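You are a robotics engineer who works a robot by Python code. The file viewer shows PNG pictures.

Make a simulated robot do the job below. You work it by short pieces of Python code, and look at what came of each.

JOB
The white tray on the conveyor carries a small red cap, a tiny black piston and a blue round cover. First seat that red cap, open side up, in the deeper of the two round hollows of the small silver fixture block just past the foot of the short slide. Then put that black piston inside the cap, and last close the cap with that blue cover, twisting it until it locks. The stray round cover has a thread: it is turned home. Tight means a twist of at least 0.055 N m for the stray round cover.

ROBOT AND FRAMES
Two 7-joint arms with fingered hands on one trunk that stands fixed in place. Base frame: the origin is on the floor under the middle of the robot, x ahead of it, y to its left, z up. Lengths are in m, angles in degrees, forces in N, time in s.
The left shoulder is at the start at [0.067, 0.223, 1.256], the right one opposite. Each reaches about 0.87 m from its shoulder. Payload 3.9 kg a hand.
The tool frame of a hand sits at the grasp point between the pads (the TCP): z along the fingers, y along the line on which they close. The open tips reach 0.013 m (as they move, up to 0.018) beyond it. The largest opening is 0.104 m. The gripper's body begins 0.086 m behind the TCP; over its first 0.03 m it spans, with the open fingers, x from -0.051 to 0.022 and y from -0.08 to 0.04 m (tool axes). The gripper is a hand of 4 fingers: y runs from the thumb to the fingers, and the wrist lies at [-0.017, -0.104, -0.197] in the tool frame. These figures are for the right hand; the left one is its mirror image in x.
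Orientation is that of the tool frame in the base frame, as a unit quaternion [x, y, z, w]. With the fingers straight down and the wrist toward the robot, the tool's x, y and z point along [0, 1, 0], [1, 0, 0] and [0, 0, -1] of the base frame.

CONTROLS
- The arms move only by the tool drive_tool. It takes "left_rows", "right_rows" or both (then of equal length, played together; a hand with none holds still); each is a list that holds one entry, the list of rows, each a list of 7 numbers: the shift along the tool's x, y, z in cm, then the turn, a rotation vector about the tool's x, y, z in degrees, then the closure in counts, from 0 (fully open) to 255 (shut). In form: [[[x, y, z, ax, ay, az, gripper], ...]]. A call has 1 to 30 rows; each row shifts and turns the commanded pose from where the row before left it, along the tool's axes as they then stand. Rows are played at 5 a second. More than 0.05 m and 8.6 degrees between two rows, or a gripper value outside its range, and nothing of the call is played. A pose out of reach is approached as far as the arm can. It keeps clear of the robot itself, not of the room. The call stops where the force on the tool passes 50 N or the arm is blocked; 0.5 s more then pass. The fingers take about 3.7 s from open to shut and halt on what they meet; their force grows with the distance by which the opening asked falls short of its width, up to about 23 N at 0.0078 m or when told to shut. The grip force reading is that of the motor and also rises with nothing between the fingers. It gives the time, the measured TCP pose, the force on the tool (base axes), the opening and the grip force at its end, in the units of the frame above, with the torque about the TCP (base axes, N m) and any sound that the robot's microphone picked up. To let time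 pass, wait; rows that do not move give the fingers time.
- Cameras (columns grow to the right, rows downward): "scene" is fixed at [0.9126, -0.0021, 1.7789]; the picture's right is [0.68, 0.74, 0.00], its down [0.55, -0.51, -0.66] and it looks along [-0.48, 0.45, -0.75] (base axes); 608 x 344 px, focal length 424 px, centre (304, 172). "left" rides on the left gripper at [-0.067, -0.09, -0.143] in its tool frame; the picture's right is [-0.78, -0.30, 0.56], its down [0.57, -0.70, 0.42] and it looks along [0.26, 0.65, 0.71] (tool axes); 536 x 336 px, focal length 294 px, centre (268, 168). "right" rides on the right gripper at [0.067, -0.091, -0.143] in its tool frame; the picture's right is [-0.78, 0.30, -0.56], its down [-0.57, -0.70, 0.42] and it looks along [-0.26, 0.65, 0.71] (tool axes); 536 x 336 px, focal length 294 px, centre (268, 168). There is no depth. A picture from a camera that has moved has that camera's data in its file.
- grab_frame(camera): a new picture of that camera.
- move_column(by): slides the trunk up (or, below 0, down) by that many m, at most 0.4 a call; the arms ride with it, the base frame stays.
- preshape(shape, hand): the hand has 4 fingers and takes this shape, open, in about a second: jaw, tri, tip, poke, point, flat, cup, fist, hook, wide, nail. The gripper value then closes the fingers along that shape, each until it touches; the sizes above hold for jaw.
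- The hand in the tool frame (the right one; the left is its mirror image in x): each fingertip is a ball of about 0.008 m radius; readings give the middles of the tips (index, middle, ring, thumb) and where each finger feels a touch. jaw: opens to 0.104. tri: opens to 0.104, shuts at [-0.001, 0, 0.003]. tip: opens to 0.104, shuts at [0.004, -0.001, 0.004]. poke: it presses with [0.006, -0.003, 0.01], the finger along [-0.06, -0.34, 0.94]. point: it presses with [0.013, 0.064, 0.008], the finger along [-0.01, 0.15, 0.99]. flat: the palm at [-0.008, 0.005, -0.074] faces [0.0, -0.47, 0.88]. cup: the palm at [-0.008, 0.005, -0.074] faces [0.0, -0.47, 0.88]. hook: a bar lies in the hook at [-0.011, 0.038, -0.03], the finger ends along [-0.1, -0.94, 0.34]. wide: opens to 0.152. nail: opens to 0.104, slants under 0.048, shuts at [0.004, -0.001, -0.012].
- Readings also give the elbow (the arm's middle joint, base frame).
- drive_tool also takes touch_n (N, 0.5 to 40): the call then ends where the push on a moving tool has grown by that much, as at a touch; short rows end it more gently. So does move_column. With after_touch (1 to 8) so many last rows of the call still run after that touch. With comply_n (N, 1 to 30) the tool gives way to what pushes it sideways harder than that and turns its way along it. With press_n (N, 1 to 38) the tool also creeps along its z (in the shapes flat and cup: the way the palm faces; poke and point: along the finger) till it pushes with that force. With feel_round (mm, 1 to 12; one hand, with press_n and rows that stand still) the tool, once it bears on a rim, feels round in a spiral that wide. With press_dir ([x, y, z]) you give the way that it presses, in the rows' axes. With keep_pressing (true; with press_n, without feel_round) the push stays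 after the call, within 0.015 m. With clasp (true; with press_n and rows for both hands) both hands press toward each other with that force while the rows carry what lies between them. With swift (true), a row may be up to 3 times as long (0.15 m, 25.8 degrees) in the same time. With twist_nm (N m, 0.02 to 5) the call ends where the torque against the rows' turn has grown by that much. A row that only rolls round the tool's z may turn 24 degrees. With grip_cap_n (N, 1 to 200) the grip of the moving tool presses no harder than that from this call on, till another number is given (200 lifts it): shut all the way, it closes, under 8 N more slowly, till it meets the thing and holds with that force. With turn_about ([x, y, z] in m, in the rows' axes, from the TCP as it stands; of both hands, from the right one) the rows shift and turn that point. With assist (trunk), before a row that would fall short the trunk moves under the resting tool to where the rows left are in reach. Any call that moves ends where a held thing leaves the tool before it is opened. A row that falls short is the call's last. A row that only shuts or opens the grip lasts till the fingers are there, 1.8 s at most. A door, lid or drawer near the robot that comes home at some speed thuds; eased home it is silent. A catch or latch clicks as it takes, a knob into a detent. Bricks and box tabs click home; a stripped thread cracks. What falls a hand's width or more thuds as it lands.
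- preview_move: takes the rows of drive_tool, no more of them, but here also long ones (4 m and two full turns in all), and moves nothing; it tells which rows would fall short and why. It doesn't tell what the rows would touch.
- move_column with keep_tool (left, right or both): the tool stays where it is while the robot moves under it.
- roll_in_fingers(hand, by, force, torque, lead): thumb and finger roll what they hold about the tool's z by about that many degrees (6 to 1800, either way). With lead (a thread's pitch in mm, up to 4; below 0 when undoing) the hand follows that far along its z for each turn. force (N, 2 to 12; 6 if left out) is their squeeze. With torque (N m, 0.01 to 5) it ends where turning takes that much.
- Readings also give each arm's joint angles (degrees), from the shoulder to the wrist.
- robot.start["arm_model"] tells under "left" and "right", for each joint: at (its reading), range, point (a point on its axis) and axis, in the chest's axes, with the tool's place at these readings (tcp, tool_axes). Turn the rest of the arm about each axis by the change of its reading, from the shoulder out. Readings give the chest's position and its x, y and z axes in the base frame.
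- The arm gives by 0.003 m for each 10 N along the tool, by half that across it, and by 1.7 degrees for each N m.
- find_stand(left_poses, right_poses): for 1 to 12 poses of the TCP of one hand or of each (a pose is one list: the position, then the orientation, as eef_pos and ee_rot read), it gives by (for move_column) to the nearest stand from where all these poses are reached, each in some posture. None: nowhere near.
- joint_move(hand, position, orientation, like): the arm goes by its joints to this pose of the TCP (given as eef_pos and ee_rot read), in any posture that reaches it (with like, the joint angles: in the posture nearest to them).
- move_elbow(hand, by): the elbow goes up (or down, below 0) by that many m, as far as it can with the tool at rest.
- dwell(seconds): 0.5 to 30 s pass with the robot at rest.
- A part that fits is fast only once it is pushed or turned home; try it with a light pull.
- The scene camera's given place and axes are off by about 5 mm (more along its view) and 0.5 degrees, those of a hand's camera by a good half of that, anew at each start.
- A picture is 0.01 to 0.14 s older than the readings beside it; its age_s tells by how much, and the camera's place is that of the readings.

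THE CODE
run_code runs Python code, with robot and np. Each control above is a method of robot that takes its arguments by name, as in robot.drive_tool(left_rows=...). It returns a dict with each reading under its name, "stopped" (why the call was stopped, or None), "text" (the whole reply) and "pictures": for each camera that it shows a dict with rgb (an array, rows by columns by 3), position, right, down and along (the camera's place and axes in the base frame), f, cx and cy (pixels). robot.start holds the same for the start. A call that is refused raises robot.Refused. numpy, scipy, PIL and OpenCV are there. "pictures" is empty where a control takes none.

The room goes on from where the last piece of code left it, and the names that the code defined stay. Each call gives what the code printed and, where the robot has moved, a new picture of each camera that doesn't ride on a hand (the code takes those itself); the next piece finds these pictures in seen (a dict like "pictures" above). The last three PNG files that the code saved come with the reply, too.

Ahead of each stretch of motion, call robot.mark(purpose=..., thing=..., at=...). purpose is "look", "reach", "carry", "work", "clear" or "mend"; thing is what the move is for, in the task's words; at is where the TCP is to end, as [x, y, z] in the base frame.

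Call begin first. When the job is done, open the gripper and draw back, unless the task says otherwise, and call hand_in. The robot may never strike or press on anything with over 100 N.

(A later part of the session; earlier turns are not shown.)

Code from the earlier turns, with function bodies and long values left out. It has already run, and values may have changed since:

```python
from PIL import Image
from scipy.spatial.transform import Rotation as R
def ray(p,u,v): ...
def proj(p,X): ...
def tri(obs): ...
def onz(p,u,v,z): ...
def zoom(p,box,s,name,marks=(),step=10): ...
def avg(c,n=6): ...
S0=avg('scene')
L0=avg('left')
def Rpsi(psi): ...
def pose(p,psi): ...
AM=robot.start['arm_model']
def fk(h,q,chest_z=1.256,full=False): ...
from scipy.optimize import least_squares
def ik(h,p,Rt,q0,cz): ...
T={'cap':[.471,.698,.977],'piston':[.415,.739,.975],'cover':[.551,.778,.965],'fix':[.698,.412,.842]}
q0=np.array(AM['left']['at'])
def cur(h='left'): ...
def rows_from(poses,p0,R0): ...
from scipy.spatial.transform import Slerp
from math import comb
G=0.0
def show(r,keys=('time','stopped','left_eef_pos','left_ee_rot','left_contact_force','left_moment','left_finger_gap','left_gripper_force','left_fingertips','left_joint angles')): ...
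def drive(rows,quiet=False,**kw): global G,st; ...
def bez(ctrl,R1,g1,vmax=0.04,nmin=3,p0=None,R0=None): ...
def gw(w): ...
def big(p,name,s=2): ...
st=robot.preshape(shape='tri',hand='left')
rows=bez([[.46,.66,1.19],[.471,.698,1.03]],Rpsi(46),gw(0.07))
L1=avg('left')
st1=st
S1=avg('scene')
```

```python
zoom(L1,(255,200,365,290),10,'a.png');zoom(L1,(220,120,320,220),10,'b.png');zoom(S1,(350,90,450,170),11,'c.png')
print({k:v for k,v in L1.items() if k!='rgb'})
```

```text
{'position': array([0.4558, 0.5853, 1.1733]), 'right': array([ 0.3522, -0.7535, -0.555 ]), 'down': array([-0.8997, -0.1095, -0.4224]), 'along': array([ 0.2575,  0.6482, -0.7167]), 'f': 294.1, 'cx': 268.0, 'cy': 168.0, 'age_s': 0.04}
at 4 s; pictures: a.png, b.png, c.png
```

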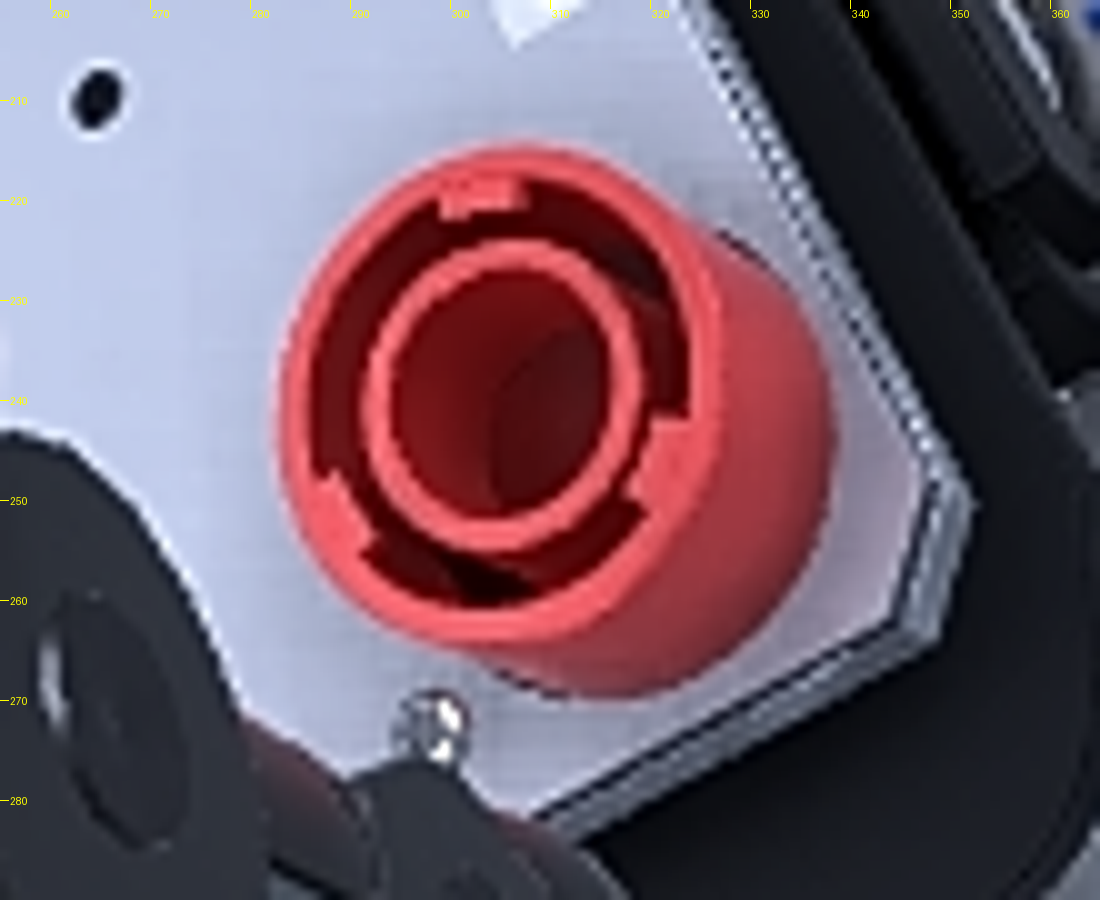

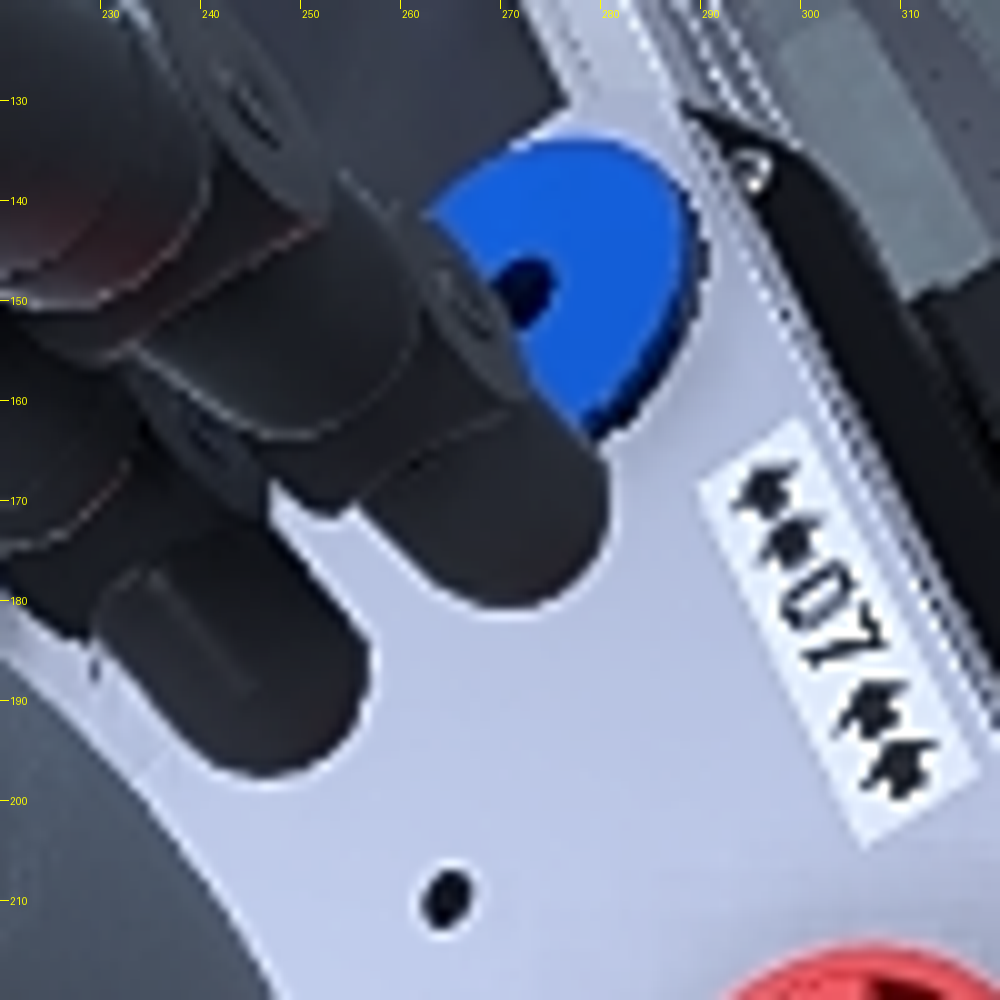

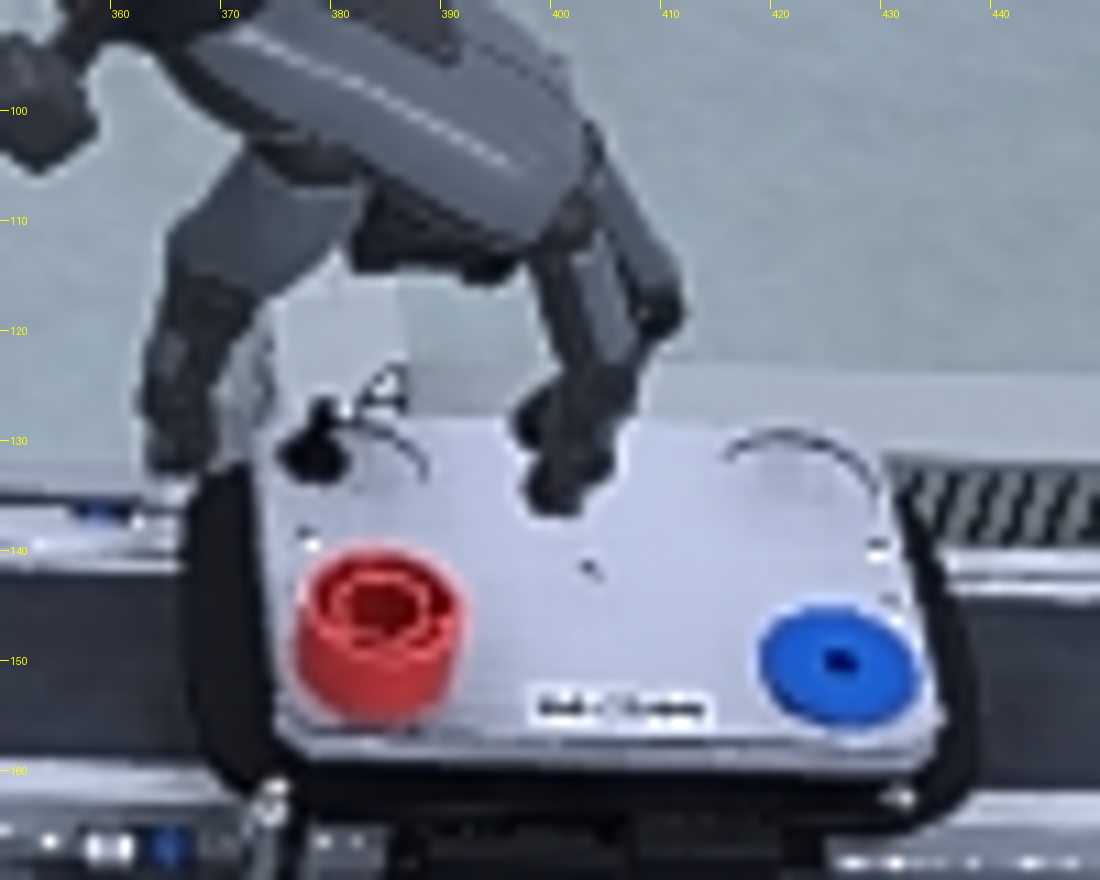

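```python
def blob(p,u,v,r=3):
    g=p['rgb'].astype(float).mean(2)
    for _ in range(3):
        x0,y0=int(u)-r,int(v)-r
        w=g[y0:y0+2*r+1,x0:x0+2*r+1];bg=np.median(np.r_[w[0],w[-1],w[:,0],w[:,-1]])
        d=np.clip(bg-w-0.2*(bg-w.min()),0,None);yy,xx=np.mgrid[y0:y0+2*r+1,x0:x0+2*r+1]
        u,v=(d*(xx+.5)).sum()/d.sum(),(d*(yy+.5)).sum()/d.sum()
    return (p,u,v)
L0['k']='L0';L1['k']='L1';S0['k']='S';S1['k']='S'
F={
'deep':[(S0,370.1,299.2),(L0,346.0,167.4)],
'shallow':[(S0,371.0,315.2),(L0,350.3,148.4)],
'c1':[(S0,359.3,285.6),(L0,351.6,178.0)],
'c2':[(S0,380,286.0),(L0,330.7,176.0)],
'c3':[(S0,362,332),(L0,364.3,132)],
'rim':[(S0,370.8,296.9),(L0,344.0,165.3)],
'pin':[(S0,368.9,303.2),(L0,349.0,163)],
'cover':[(S0,426.4,150.1),(L0,189.2,301.4),(L1,272.3,149.2)],
'trayhole':[(S0,403.4,141.5),(L0,202.1,333.4),(L1,264.7,209.8)],
'cap':[(S0,384.9,144.7),(L0,223.3,327.5),(L1,305.0,239.4)],
'h1':[blob(S0,1431/3,704/3),blob(L1,1134/3,218/3,5)],
'h2':[blob(S0,1357/3,701/3),blob(L1,1206/3,289/3,5)],
'h3':[blob(S0,1468/3,840/3),blob(L1,1376/3,41/3,5)],
'h4':[blob(S0,1389/3,837/3),blob(L1,1482/3,98/3,5),blob(L0,519/2,366/2)],
}
for k in F: print(k,tri(F[k]))
def tipw(s,i): return np.array(s['left_eef_pos'])+R.from_quat(s['left_ee_rot']).apply(s['left_fingertips'][i])
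m=[proj(L1,tipw(st1,i)) for i in (0,1,3)];print(m,[proj(S1,tipw(st1,i)) for i in (0,1,3)])
m0=[proj(L0,tipw(robot.start,i)) for i in (0,1,3)];print(m0,[proj(S0,tipw(robot.start,i)) for i in (0,1,3)])
zoom(L0,(210,120,290,190),12,'a.png',m0);zoom(S0,(260,60,350,130),12,'b.png',[proj(S0,tipw(robot.start,i)) for i in (0,1,2,3)])
```

```text
deep (array([0.697876  , 0.41190203, 0.81723623]), [array([ 0.6, -0.3]), array([ 0.7, -0.1])])
shallow (array([0.72720617, 0.38036663, 0.82623024]), [array([ 0.6, -0.3]), array([ 0.7, -0.1])])
c1 (array([0.65994639, 0.41358099, 0.82928036]), [array([ 0.6, -0.3]), array([ 0.8, -0.1])])
c2 (array([0.69417392, 0.44935297, 0.82889851]), [array([ 0.5, -0.3]), array([ 0.6, -0.1])])
c3 (array([0.73990645, 0.33537134, 0.82917394]), [array([ 0.7, -0.3]), array([ 0.8, -0.1])])
rim (array([0.69770913, 0.41231693, 0.82879022]), [array([ 0.5, -0.3]), array([ 0.7, -0.1])])
pin (array([0.70268554, 0.40150025, 0.81810477]), [array([ 0.5, -0.2]), array([ 0.5, -0.1])])
cover (array([0.55137397, 0.7779973 , 0.9625458 ]), [array([ 0.4, -0.6]), array([ 0.2, -0.4]), array([1. , 1.1])])
trayhole (array([0.48856668, 0.75996546, 0.96071779]), [array([ 0.6, -0.4]), array([-0.1, -0.7]), array([1.1, 2.4])])
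cap (array([0.47221544, 0.69873208, 0.97793627]), [array([ 0.8, -0.4]), array([-0. , -0.5]), array([1.8, 3.3])])
h1 (array([0.76902754, 0.76810209, 0.80802805]), [array([ 0.9, -0.7]), array([1.7, 1. ])])
h2 (array([0.72204136, 0.72139375, 0.80788536]), [array([ 1.1, -0.7]), array([2. , 1.3])])
h3 (array([0.86413939, 0.67530718, 0.80633356]), [array([ 1.2, -0.7]), array([2. , 1.1])])
h4 (array([0.81809964, 0.62785677, 0.80727836]), [array([ 1.3, -0.5]), array([3. , 0.2]), array([0. , 0.6])])
[array([265.63576401, 170.06345235]), array([243.57472204, 186.09779066]), array([297.39999019, 298.64629475])] [array([404.13595183, 133.99110949]), array([403.38045027, 128.6775665 ]), array([370.21505279, 130.28762896])]
[array([261.37154253, 152.05946858]), array([237.57443143, 168.29551863]), array([307.59032501, 331.49265934])] [array([315.00498265, 118.9951847 ]), array([323.77190426, 113.72552059]), array([279.6058894 ,  86.59365319])]
at 4 s; pictures: a.png, b.png
```

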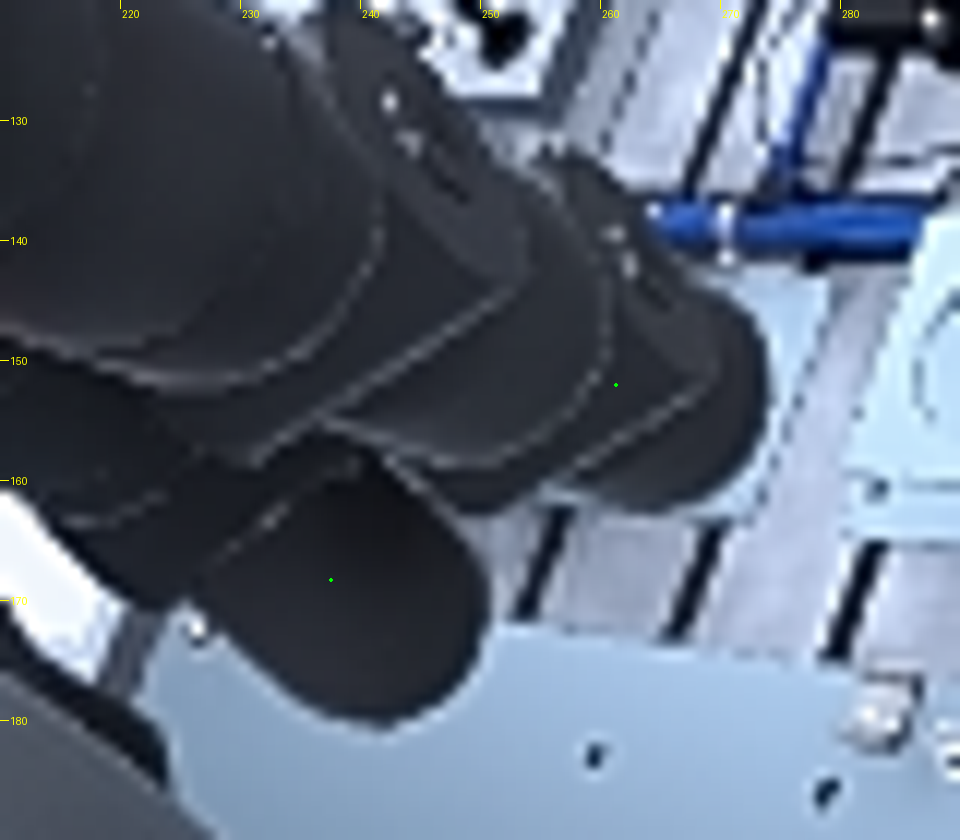

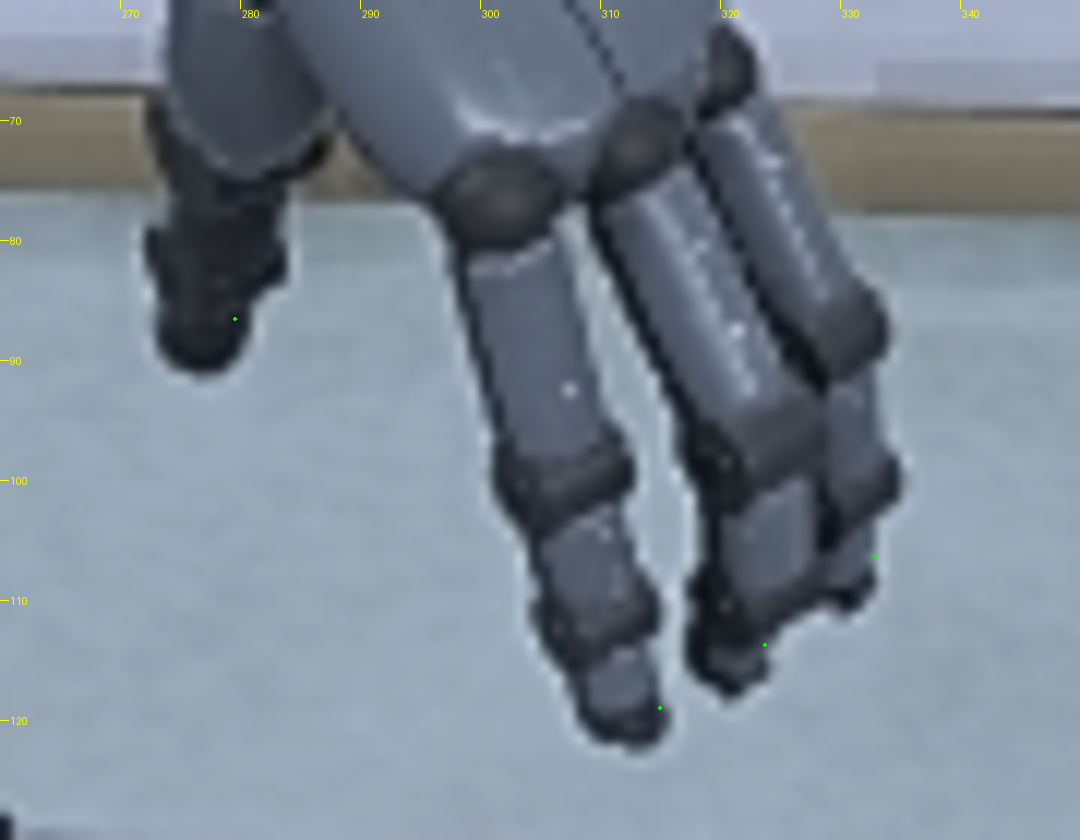

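```python
K=[(L0,tipw(robot.start,0),263.8,152.5,1),(L0,tipw(robot.start,1),240.9,170.6,1),(L1,tipw(st1,0),270.1,170.1,1),(L1,tipw(st1,1),246.7,187.5,1),
(S0,tipw(robot.start,3),276.7,87.5,.5),(S0,tipw(robot.start,0),311.9,118.8,.5),(S0,tipw(robot.start,1),320.7,114.5,.5),
(S1,tipw(st1,0),400.4,134.3,.5),(S1,tipw(st1,1),399.7,128.8,.5),(S1,tipw(st1,3),366.3,130,.5)]
CAL={'S':np.zeros(6),'L':np.zeros(6)}
def app(p,c):
    M=np.array([p['right'],p['down'],p['along']]).T
    M2=M@R.from_rotvec(np.radians(c[3:])).as_matrix()
    q=dict(p);q['position']=np.array(p['position'])+M@c[:3]/1000;q['right'],q['down'],q['along']=M2.T;return q
def cor(p,C=None):
    C=C or CAL
    k=p.get('k','S' if p['cx']==304 else 'Lx')
    if k=='S': return app(p,C['S'])
    return app(p,C['L']+C.get(k,0))
def bundle(verbose=True):
    global CAL,PT
    names=list(F);fr=sorted({o[0]['k'] for k in F for o in F[k]}-{'S'})
    x0=np.r_[np.zeros(12+6*len(fr)),np.concatenate([tri(F[k])[0]*1000 for k in names])]
    def un(x):
        C={'S':x[:6],'L':x[6:12]}
        for i,k in enumerate(fr): C[k]=x[12+6*i:18+6*i]
        return C,x[12+6*len(fr):].reshape(-1,3)/1000
    def f(x):
        C,X=un(x);r=[C['S']/[4,4,7,.4,.4,.4],C['L']/[2,2,3,.25,.25,.25]]+[C[k]/[.4,.4,.4,.08,.08,.08] for k in fr]
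        cc={}
        for k,Xk in zip(names,X):
            for p,u,v in F[k]:
                if p['k'] not in cc: cc[p['k']]=cor(p,C)
                r.append((proj(cc[p['k']],Xk)-[u,v])/.3)
        for p,Xk,u,v,s in K: r.append((proj(app(p,C['S'] if p['k']=='S' else C['L']),Xk)-[u,v])/s)
        return np.concatenate(r)
    s=least_squares(f,x0);CAL,X=un(s.x);PT=dict(zip(names,X))
    sd=np.sqrt(np.diag(np.linalg.inv(s.jac.T@s.jac)))
    print('cost',2*s.cost,len(s.fun)-len(x0));print({k:v.round(2) for k,v in CAL.items()})
    if verbose:
        for k,e in zip(names,sd[12+6*len(fr):].reshape(-1,3)): print(k,PT[k].round(4),e.round(1))
bundle()
def circ(c,r,n=36): a=np.linspace(0,2*np.pi,n,endpoint=False);return np.array(c)+r*np.c_[np.cos(a),np.sin(a),0*a]
c=PT['cap'];q=cor(L1)
zoom(L1,(255,200,365,290),10,'a.png',np.r_[proj(q,circ(c,.02)),proj(q,circ(c,.01)),proj(q,circ(c-[0,0,.02],.02))])
```

```text
cost 18.143868687389553 42
{'S': array([ 0.87, -0.72, -8.41, -0.08,  0.34,  0.01]), 'L': array([-2.48, -1.32,  0.62, -0.17,  0.01,  0.14]), 'L0': array([-0.03,  0.09,  0.03, -0.04, -0.02,  0.  ]), 'L1': array([-0.03, -0.08, -0.03,  0.02,  0.02,  0.  ])}
deep [0.704  0.417  0.8095] [1.6 1.3 2.4]
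shallow [0.7336 0.3849 0.8187] [1.7 1.3 2.4]
c1 [0.6655 0.4187 0.8219] [1.5 1.2 2.3]
c2 [0.7004 0.455  0.8213] [1.5 1.3 2.3]
c3 [0.7463 0.3392 0.8217] [1.8 1.3 2.5]
rim [0.7038 0.4173 0.8213] [1.6 1.2 2.3]
pin [0.7088 0.4064 0.8104] [1.6 1.3 2.4]
cover [0.5562 0.7899 0.9552] [0.8 1.6 1.6]
trayhole [0.4918 0.7721 0.9527] [0.7 1.6 1.8]
cap [0.4747 0.7079 0.9717] [0.6 1.2 1.6]
h1 [0.7776 0.7773 0.8   ] [1.4 1.9 2.3]
h2 [0.7295 0.7296 0.8002] [1.3 1.7 2.1]
h3 [0.8735 0.6817 0.7998] [1.7 1.9 2.2]
h4 [0.826  0.634  0.7999] [1.6 1.7 2.1]
at 4 s; pictures: a.png
```

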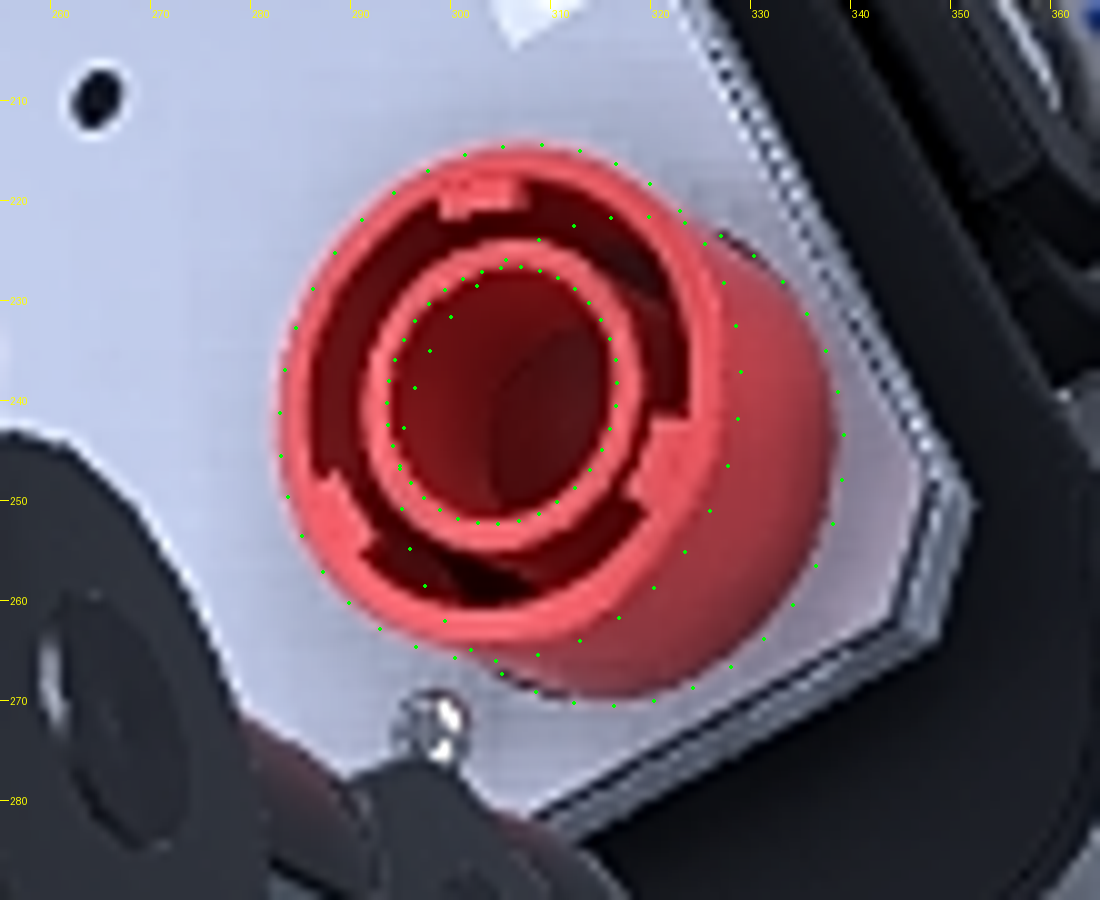

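```python
c=PT['cap'];tg=c+Rpsi(46).apply([0,0.0015,0])
robot.mark(purpose='reach',thing='small red cap',at=list(map(float,tg)))
drive(bez([tg+[0,0,.03],tg],Rpsi(46),gw(0.054),vmax=0.02,nmin=5,p0=np.array([.471,.698,1.03]),R0=Rpsi(46)))
L2=avg('left');L2['k']='L2';st2=st
q=cor(L2)
zoom(L2,(200,140,340,290),7,'a.png',np.r_[proj(q,circ(c,.02)),proj(q,circ(c,.01)),[proj(q,tipw(st,i)) for i in (0,1,3)]]);big(L2,'l.png',3)
```

```text
time: 5.8
left_eef_pos: [0.4769, 0.7063, 0.9716]
left_ee_rot: [0.374, 0.927, -0.003, 0.001]
left_contact_force: [-0.1, -0.1, 0.3]
left_moment: [0.0, 0.02, 0.04]
left_finger_gap: 0.0528
left_gripper_force: 0.0
left_shape: tri
left_fingertips: [[-0.0101, 0.0346, 0.0041], [0.0111, 0.0339, 0.0043], [0.0303, -0.0071, -0.0543], [-0.0004, -0.0351, 0.0028]]
left_joint angles: [-4.9, 63.8, 13.6, 83.7, 41.9, -64.2, 37.0]
left_elbow: [0.0814, 0.4868, 1.1307]
left joints allow a turn about the tool's z of: [70.0, -100.0]
trunk travel left (down, up): [-0.709, 0.231]
chest position: [0.0006, 0.0002, 1.2542]
at 6 s; pictures: scene, a.png, l.png
```

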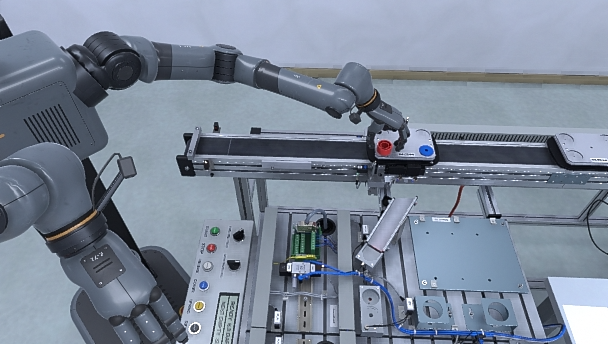

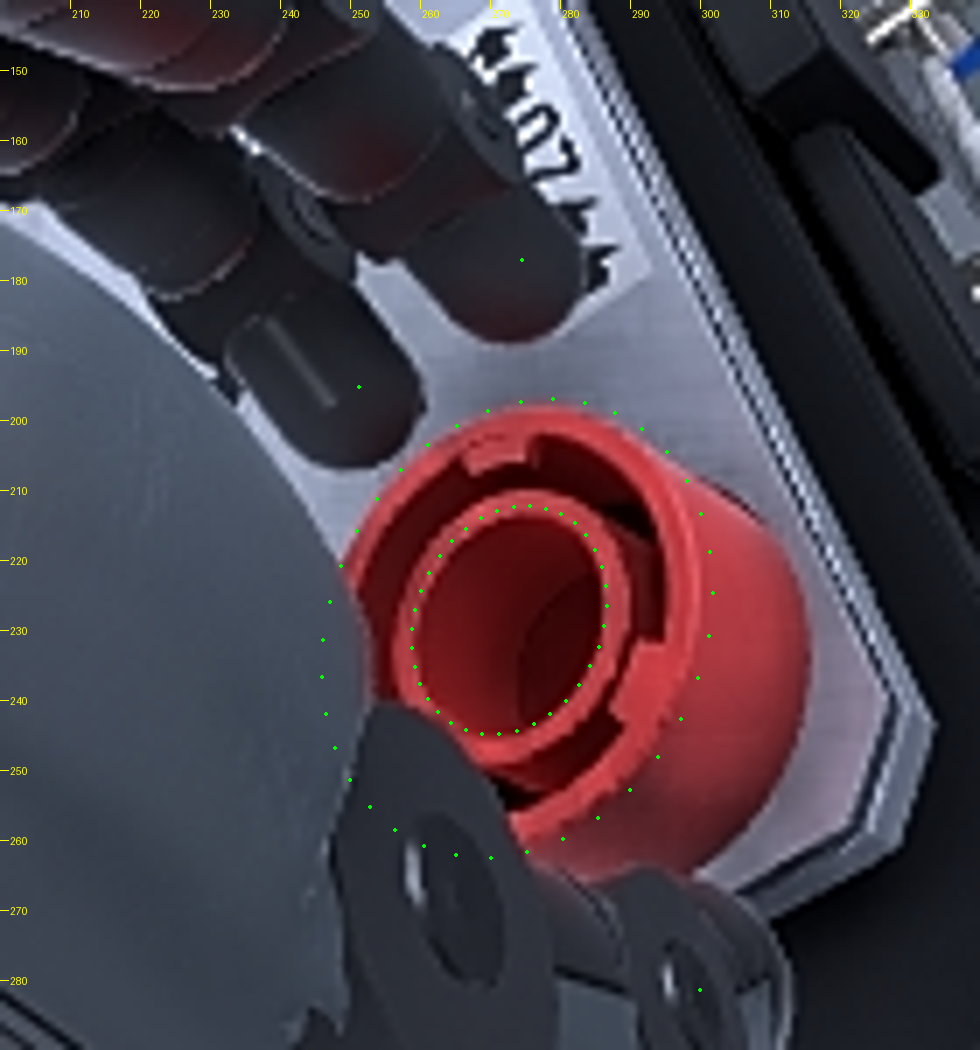

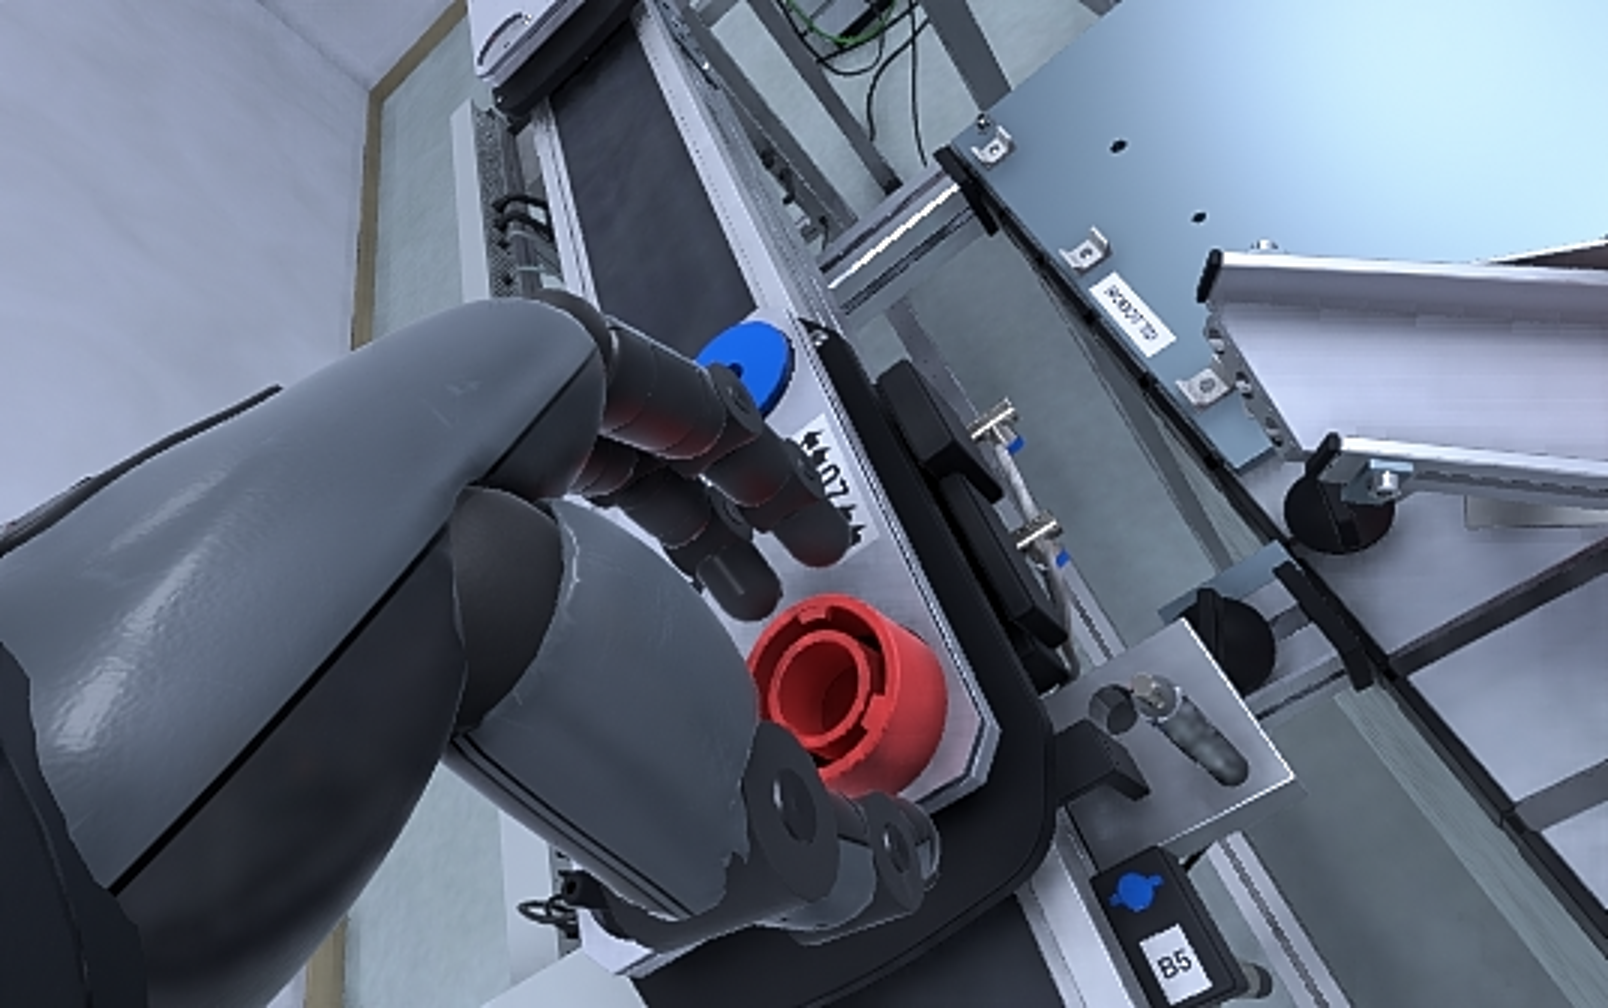

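```python
from scipy.ndimage import map_coordinates
def edgepts(p,q,c,r,angs,fn,dr=0.002,sign=-1,Rr=None):
    img=fn(p['rgb'].astype(float));out=[]
    rr=np.linspace(r-dr,r+dr,41)
    for a in np.radians(angs):
        e=np.array([np.cos(a),np.sin(a),0]);e=e if Rr is None else Rr.apply(e)
        uv=proj(q,np.array(c)+rr[:,None]*e)
        v=map_coordinates(img,[uv[:,1]-.5,uv[:,0]-.5],order=3)
        g=sign*np.gradient(v);i=np.argmax(g[2:-2])+2;out.append(uv[i])
    return np.array(out)
def fitc(q,pts,z):
    X=np.array([onz(q,u,v,z) for u,v in pts])[:,:2]*1000
    s=least_squares(lambda x:np.linalg.norm(X-x[:2],axis=1)-x[2],np.r_[X.mean(0),15],loss='soft_l1',f_scale=.2)
    return np.r_[s.x[:2]/1000,z],s.x[2],np.median(np.abs(s.fun))
red=lambda a:a[...,0]
obs=[]
for p in (L1,L2):
    q=cor(p);cc=PT['cap']
    for it in range(2):
        e=edgepts(p,q,cc,.0098,range(0,360,10),red,.0018,1);cc,r,er=fitc(q,e,cc[2])
    print(cc,r,er,proj(q,cc));obs.append((p,*proj(q,cc)))
    e=edgepts(p,q,cc,.017,list(range(-60,10,5))+list(range(30,90,5)),red,.0018,1);print(' outer inner edge',fitc(q,e,cc[2]))
F['cap']=F['cap'][:2]+obs
for k in ('h1','h2'): F[k].append(blob(L2,*proj(cor(L2),PT[k]),5))
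K+=[(L2,tipw(st2,0),272.9,178.2,1),(L2,tipw(st2,1),250.3,196.4,1)]
bundle()
def tool(X,s=None):
    s=s or st
    return R.from_quat(s['left_ee_rot']).inv().apply(np.array(X)-np.array(s['left_eef_pos']))
print(tool(PT['cap']))
for p,s in((L0,robot.start),(L1,st1),(L2,st2)): print(tool(p['position'],s),R.from_quat(s['left_ee_rot']).inv().apply(p['along']))
```

```text
[0.47486936 0.7079509  0.97170232] 9.777898355617944 0.07861323972904266 [304.92761878 239.142634  ]
 outer inner edge (array([0.47499831, 0.70868497, 0.97170232]), np.float64(16.73971875472311), np.float64(0.06410313987351124))
[0.47431794 0.70749956 0.97170232] 9.66339217146579 0.06147953807817963 [272.5935143  229.08350253]
 outer inner edge (array([0.47471114, 0.70860209, 0.97170232]), np.float64(16.439577498141773), np.float64(0.04701071374336507))
cost 23.228883720630673 52
{'S': array([ 0.84, -0.89, -8.9 , -0.09,  0.34,  0.03]), 'L': array([-2.23, -1.71,  0.62, -0.21,  0.02,  0.16]), 'L0': array([-0.03,  0.08,  0.05, -0.04, -0.02, -0.  ]), 'L1': array([-0.02,  0.1 , -0.1 , -0.  ,  0.  , -0.01]), 'L2': array([-0.08, -0.16,  0.04,  0.01,  0.01,  0.03])}
deep [0.7041 0.4168 0.8091] [1.5 1.2 2.3]
shallow [0.7337 0.3847 0.8182] [1.6 1.2 2.3]
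c1 [0.6656 0.4184 0.8215] [1.4 1.1 2.2]
c2 [0.7004 0.4548 0.8208] [1.4 1.2 2.2]
c3 [0.7463 0.339  0.8213] [1.8 1.2 2.4]
rim [0.7039 0.4171 0.8209] [1.5 1.2 2.2]
pin [0.7089 0.4062 0.81  ] [1.6 1.2 2.3]
cover [0.5563 0.79   0.9548] [0.7 1.5 1.5]
trayhole [0.4918 0.7721 0.9523] [0.6 1.5 1.7]
cap [0.4749 0.708  0.9711] [0.5 1.1 1.5]
h1 [0.7778 0.7776 0.7994] [1.3 1.7 2. ]
h2 [0.7297 0.7296 0.7997] [1.2 1.5 1.9]
h3 [0.8738 0.6817 0.7992] [1.6 1.7 2. ]
h4 [0.8262 0.634  0.7994] [1.5 1.5 1.9]
[ 0.0026277  -0.00014394  0.00053321]
[-0.06649662 -0.0916     -0.14268868] [0.26398564 0.6502     0.71244963]
[-0.06668285 -0.09086025 -0.14220883] [0.26512376 0.64821889 0.71389778]
[-0.06497305 -0.09098347 -0.14189803] [0.26583824 0.64974507 0.71219366]
at 6 s; pictures: none, as the robot has not moved
```

```python
drive([[0.08,0,0.03,0,0,0,gw(0.046)],[0,0,0,0,0,0,gw(0.025)]],grip_cap_n=10)
L3=avg('left');L3['k']='L3';st3=st;q=cor(L3);c=PT['cap']
zoom(L3,(200,140,340,290),7,'a.png',np.r_[proj(q,circ(c,.0195)),proj(q,circ(c,.0097)),[proj(q,tipw(st,i)) for i in (0,1,3)]])
```

```text
time: 7.5
left_eef_pos: [0.4746, 0.7087, 0.9714]
left_ee_rot: [0.374, 0.928, -0.003, 0.0]
left_contact_force: [-0.7, 0.6, -0.3]
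left_moment: [0.0, 0.01, -0.05]
left_finger_gap: 0.0335
left_gripper_force: 10.3
left_shape: tri
left_fingertips: [[-0.0089, 0.0248, 0.0041], [0.0111, 0.0253, 0.0038], [0.0297, -0.0071, -0.0594], [-0.0002, -0.0257, 0.0036]]
left_touch: [[-0.0062, 0.02, 0.0037], [0.0101, 0.0199, 0.0041], -, [-0.0005, -0.0176, 0.0034]]
left_joint angles: [-5.0, 63.8, 13.7, 83.6, 42.0, -64.1, 36.9]
left_elbow: [0.0814, 0.4868, 1.1307]
left joints allow a turn about the tool's z of: [70.0, -100.0]
trunk travel left (down, up): [-0.709, 0.231]
chest position: [0.0005, 0.0003, 1.2542]
at 7 s; pictures: scene, a.png
```

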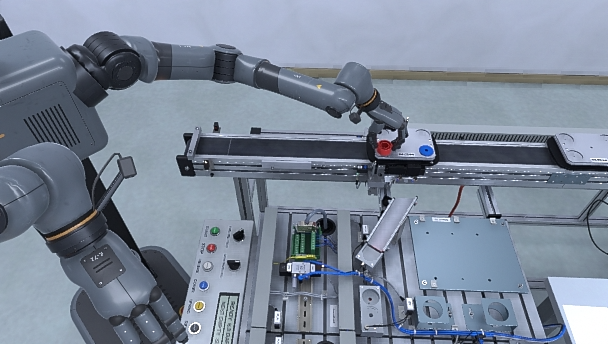

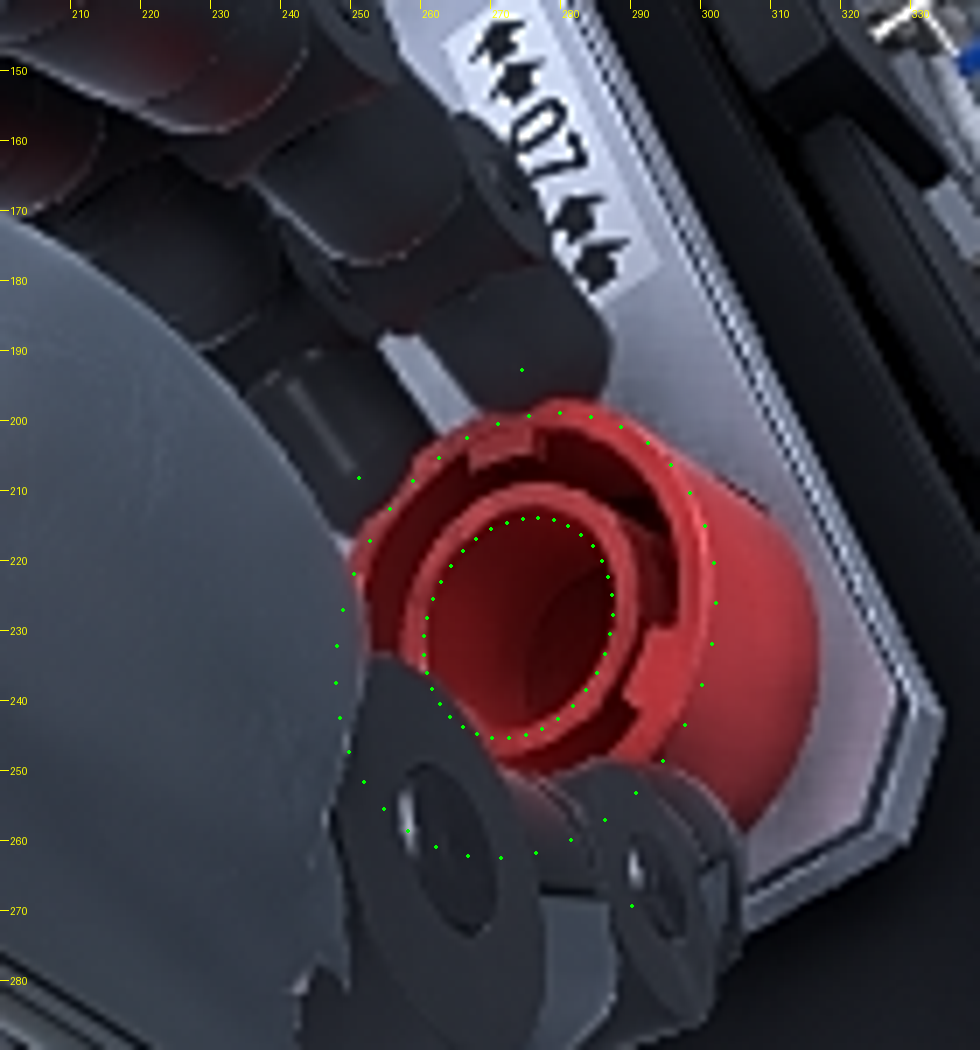

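```python
CP=tg+Rpsi(46).apply([.0008,0,.0003]);CR=Rpsi(46)
cs=cor(S0)
print('slide top',tri([(cs,416.8,197),(cor(L1),1222/3,355/3),(cor(L2),1215/3,254/3)]))
print('pole',tri([(cs,375,162.5),(cor(L1),1180/3,725/3),(cor(L2),1152/3,692/3)]))
for uv in [(197,128),(216,124),(190,157),(255,130)]:
    print(uv,[onz(cs,*uv,z).round(3) for z in (.93,.96)])
for cz in (1.255,1.16):
  for psi in (0,20,46,70):
    q,e=ik('left',np.array([.704,.417,.835]),Rpsi(psi).as_matrix(),np.array(st['left_joint angles']),cz)
    pts=fk('left',q,cz,True)[2];print(cz,psi,q.round(0),round(e,1),'elbow',pts[3].round(3),'fore',pts[4].round(3),'wrist',pts[5].round(3))
rows=bez([[CP[0],CP[1],1.06],[CP[0],CP[1],1.05],[.704,.417,1.05],[.704,.417,.885]],Rpsi(46),G,p0=CP,R0=CR)
print(len(rows),robot.preview_move(left_rows=[rows])['text'])
def play(rows,p,Rr):
    out=[]
    for r in rows:
        p=p+Rr.apply(np.array(r[:3])/100);Rr=Rr*R.from_rotvec(r[3:6],degrees=True);out.append((p,Rr))
    return out
print(np.array([p for p,_ in play(rows,CP,CR)]).round(3))
```

```text
slide top (array([0.62279338, 0.67662806, 0.90980727]), [array([ 0.4, -0.3]), array([0.7, 0.3]), array([0.5, 0.6])])
pole (array([0.49285653, 0.64895972, 0.95814797]), [array([-0.1,  0. ]), array([-0.7, -0.1]), array([ 0.3, -0.4])])
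(197, 128) [array([0.033, 0.391, 0.93 ]), array([0.064, 0.377, 0.96 ])]
(216, 124) [array([0.056, 0.442, 0.93 ]), array([0.087, 0.426, 0.96 ])]
(190, 157) [array([0.119, 0.311, 0.93 ]), array([0.147, 0.3  , 0.96 ])]
(255, 130) [array([0.155, 0.511, 0.93 ]), array([0.182, 0.493, 0.96 ])]
1.255 0 [ 34.  36. -17.  56.  40. -49.   3.] 0.0 elbow [0.258 0.365 1.078] fore [0.366 0.381 1.048] wrist [0.6   0.434 1.032]
1.255 20 [ 32.  33. -19.  58.  21. -52.  33.] 0.0 elbow [0.255 0.354 1.067] fore [0.363 0.363 1.034] wrist [0.6   0.397 1.032]
1.255 46 [ 37.  29. -22.  52.   6. -62.  64.] 0.0 elbow [0.274 0.33  1.069] fore [0.38  0.334 1.031] wrist [0.619 0.353 1.032]
1.255 70 [ 46.  24. -28.  37.   4. -71.  88.] 0.0 elbow [0.312 0.296 1.096] fore [0.414 0.304 1.049] wrist [0.652 0.325 1.032]
1.16 0 [ 34.  42. -15.  70.  42. -61.   8.] 0.0 elbow [0.252 0.394 1.003] fore [0.365 0.401 0.996] wrist [0.6   0.434 1.032]
1.16 20 [ 33.  40. -17.  72.  26. -65.  34.] 0.0 elbow [0.253 0.382 0.992] fore [0.365 0.383 0.984] wrist [0.6   0.397 1.032]
1.16 46 [ 37.  35. -20.  67.  11. -76.  61.] 0.0 elbow [0.273 0.356 0.991] fore [0.385 0.352 0.979] wrist [0.619 0.353 1.032]
1.16 70 [ 45.  30. -23.  55.   5. -86.  82.] 0.0 elbow [0.305 0.324 1.008] fore [0.417 0.322 0.988] wrist [0.652 0.325 1.032]
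19 every row is in reach
left fingertips at the last pose, as now bent (base frame): [[0.728, 0.428, 0.881], [0.713, 0.442, 0.881], [0.677, 0.432, 0.945], [0.686, 0.398, 0.883]]
[[0.475 0.709 0.975]
 [0.475 0.709 0.986]
 [0.476 0.708 1.004]
 [0.483 0.7   1.024]
 [0.498 0.681 1.035]
 [0.517 0.656 1.039]
 [0.538 0.629 1.038]
 [0.561 0.6   1.035]
 [0.584 0.571 1.028]
 [0.606 0.542 1.019]
 [0.629 0.513 1.008]
 [0.649 0.487 0.994]
 [0.668 0.463 0.977]
 [0.683 0.444 0.958]
 [0.694 0.43  0.937]
 [0.701 0.421 0.917]
 [0.703 0.418 0.9  ]
 [0.704 0.417 0.889]
 [0.704 0.417 0.885]]
at 7 s; pictures: scene
```

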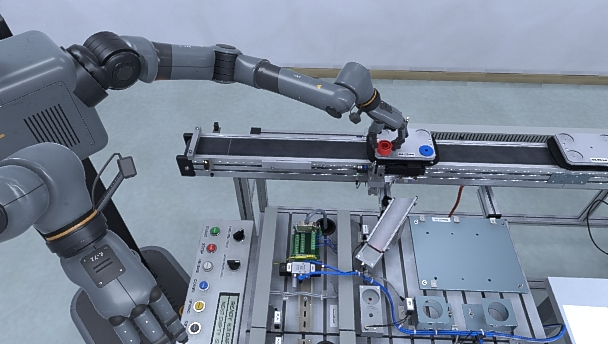

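```python
def go(ctrl,R1=None,g=None,vmax=.04,nmin=3,**kw):
    global CP,CR
    R1=CR if R1 is None else R1
    rows=bez(ctrl,R1,G if g is None else g,vmax,nmin,CP,CR)
    drive(rows,**kw)
    if st['stopped']: CP,CR=cur()
    else: CP=np.array(ctrl[-1],float);CR=R1
    print('CMD',CP.round(4))
robot.mark(purpose='carry',thing='small red cap',at=[.704,.417,.834])
go([[CP[0],CP[1],1.06],[CP[0],CP[1],1.05],[.67,.45,1.03],[.686,.434,.885]])
L4=avg('left');L4['k']='L4';st4=st;S4=avg('scene');S4['k']='S';q=cor(L4)
big(L4,'l.png',3)
zoom(L4,(240,170,420,300),7,'a.png',np.r_[proj(q,circ(PT['rim'],.021)),[proj(q,PT[k]) for k in ('deep','shallow','pin','c1','c2','c3')]])
```

```text
time: 11.3
left_eef_pos: [0.6858, 0.4332, 0.8837]
left_ee_rot: [0.374, 0.928, -0.003, -0.001]
left_contact_force: [0.3, -0.3, 0.1]
left_moment: [0.02, 0.04, 0.04]
left_finger_gap: 0.034
left_gripper_force: 10.0
left_shape: tri
left_fingertips: [[-0.009, 0.0239, 0.0043], [0.0111, 0.0253, 0.0038], [0.0305, -0.005, -0.064], [-0.0003, -0.0245, 0.0023]]
left_touch: [[-0.0068, 0.0192, 0.0047], [0.0097, 0.0194, 0.004], -, [-0.0004, -0.0175, 0.0033]]
left_joint angles: [33.4, 40.6, -28.2, 67.9, 16.6, -69.9, 67.4]
left_elbow: [0.2525, 0.3838, 1.0871]
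left joints allow a turn about the tool's z of: [90.0, -50.0]
trunk travel left (down, up): [-0.709, 0.231]
chest position: [0.0004, -0.0003, 1.2549]
CMD [0.686 0.434 0.885]
at 11 s; pictures: scene, l.png, a.png
```

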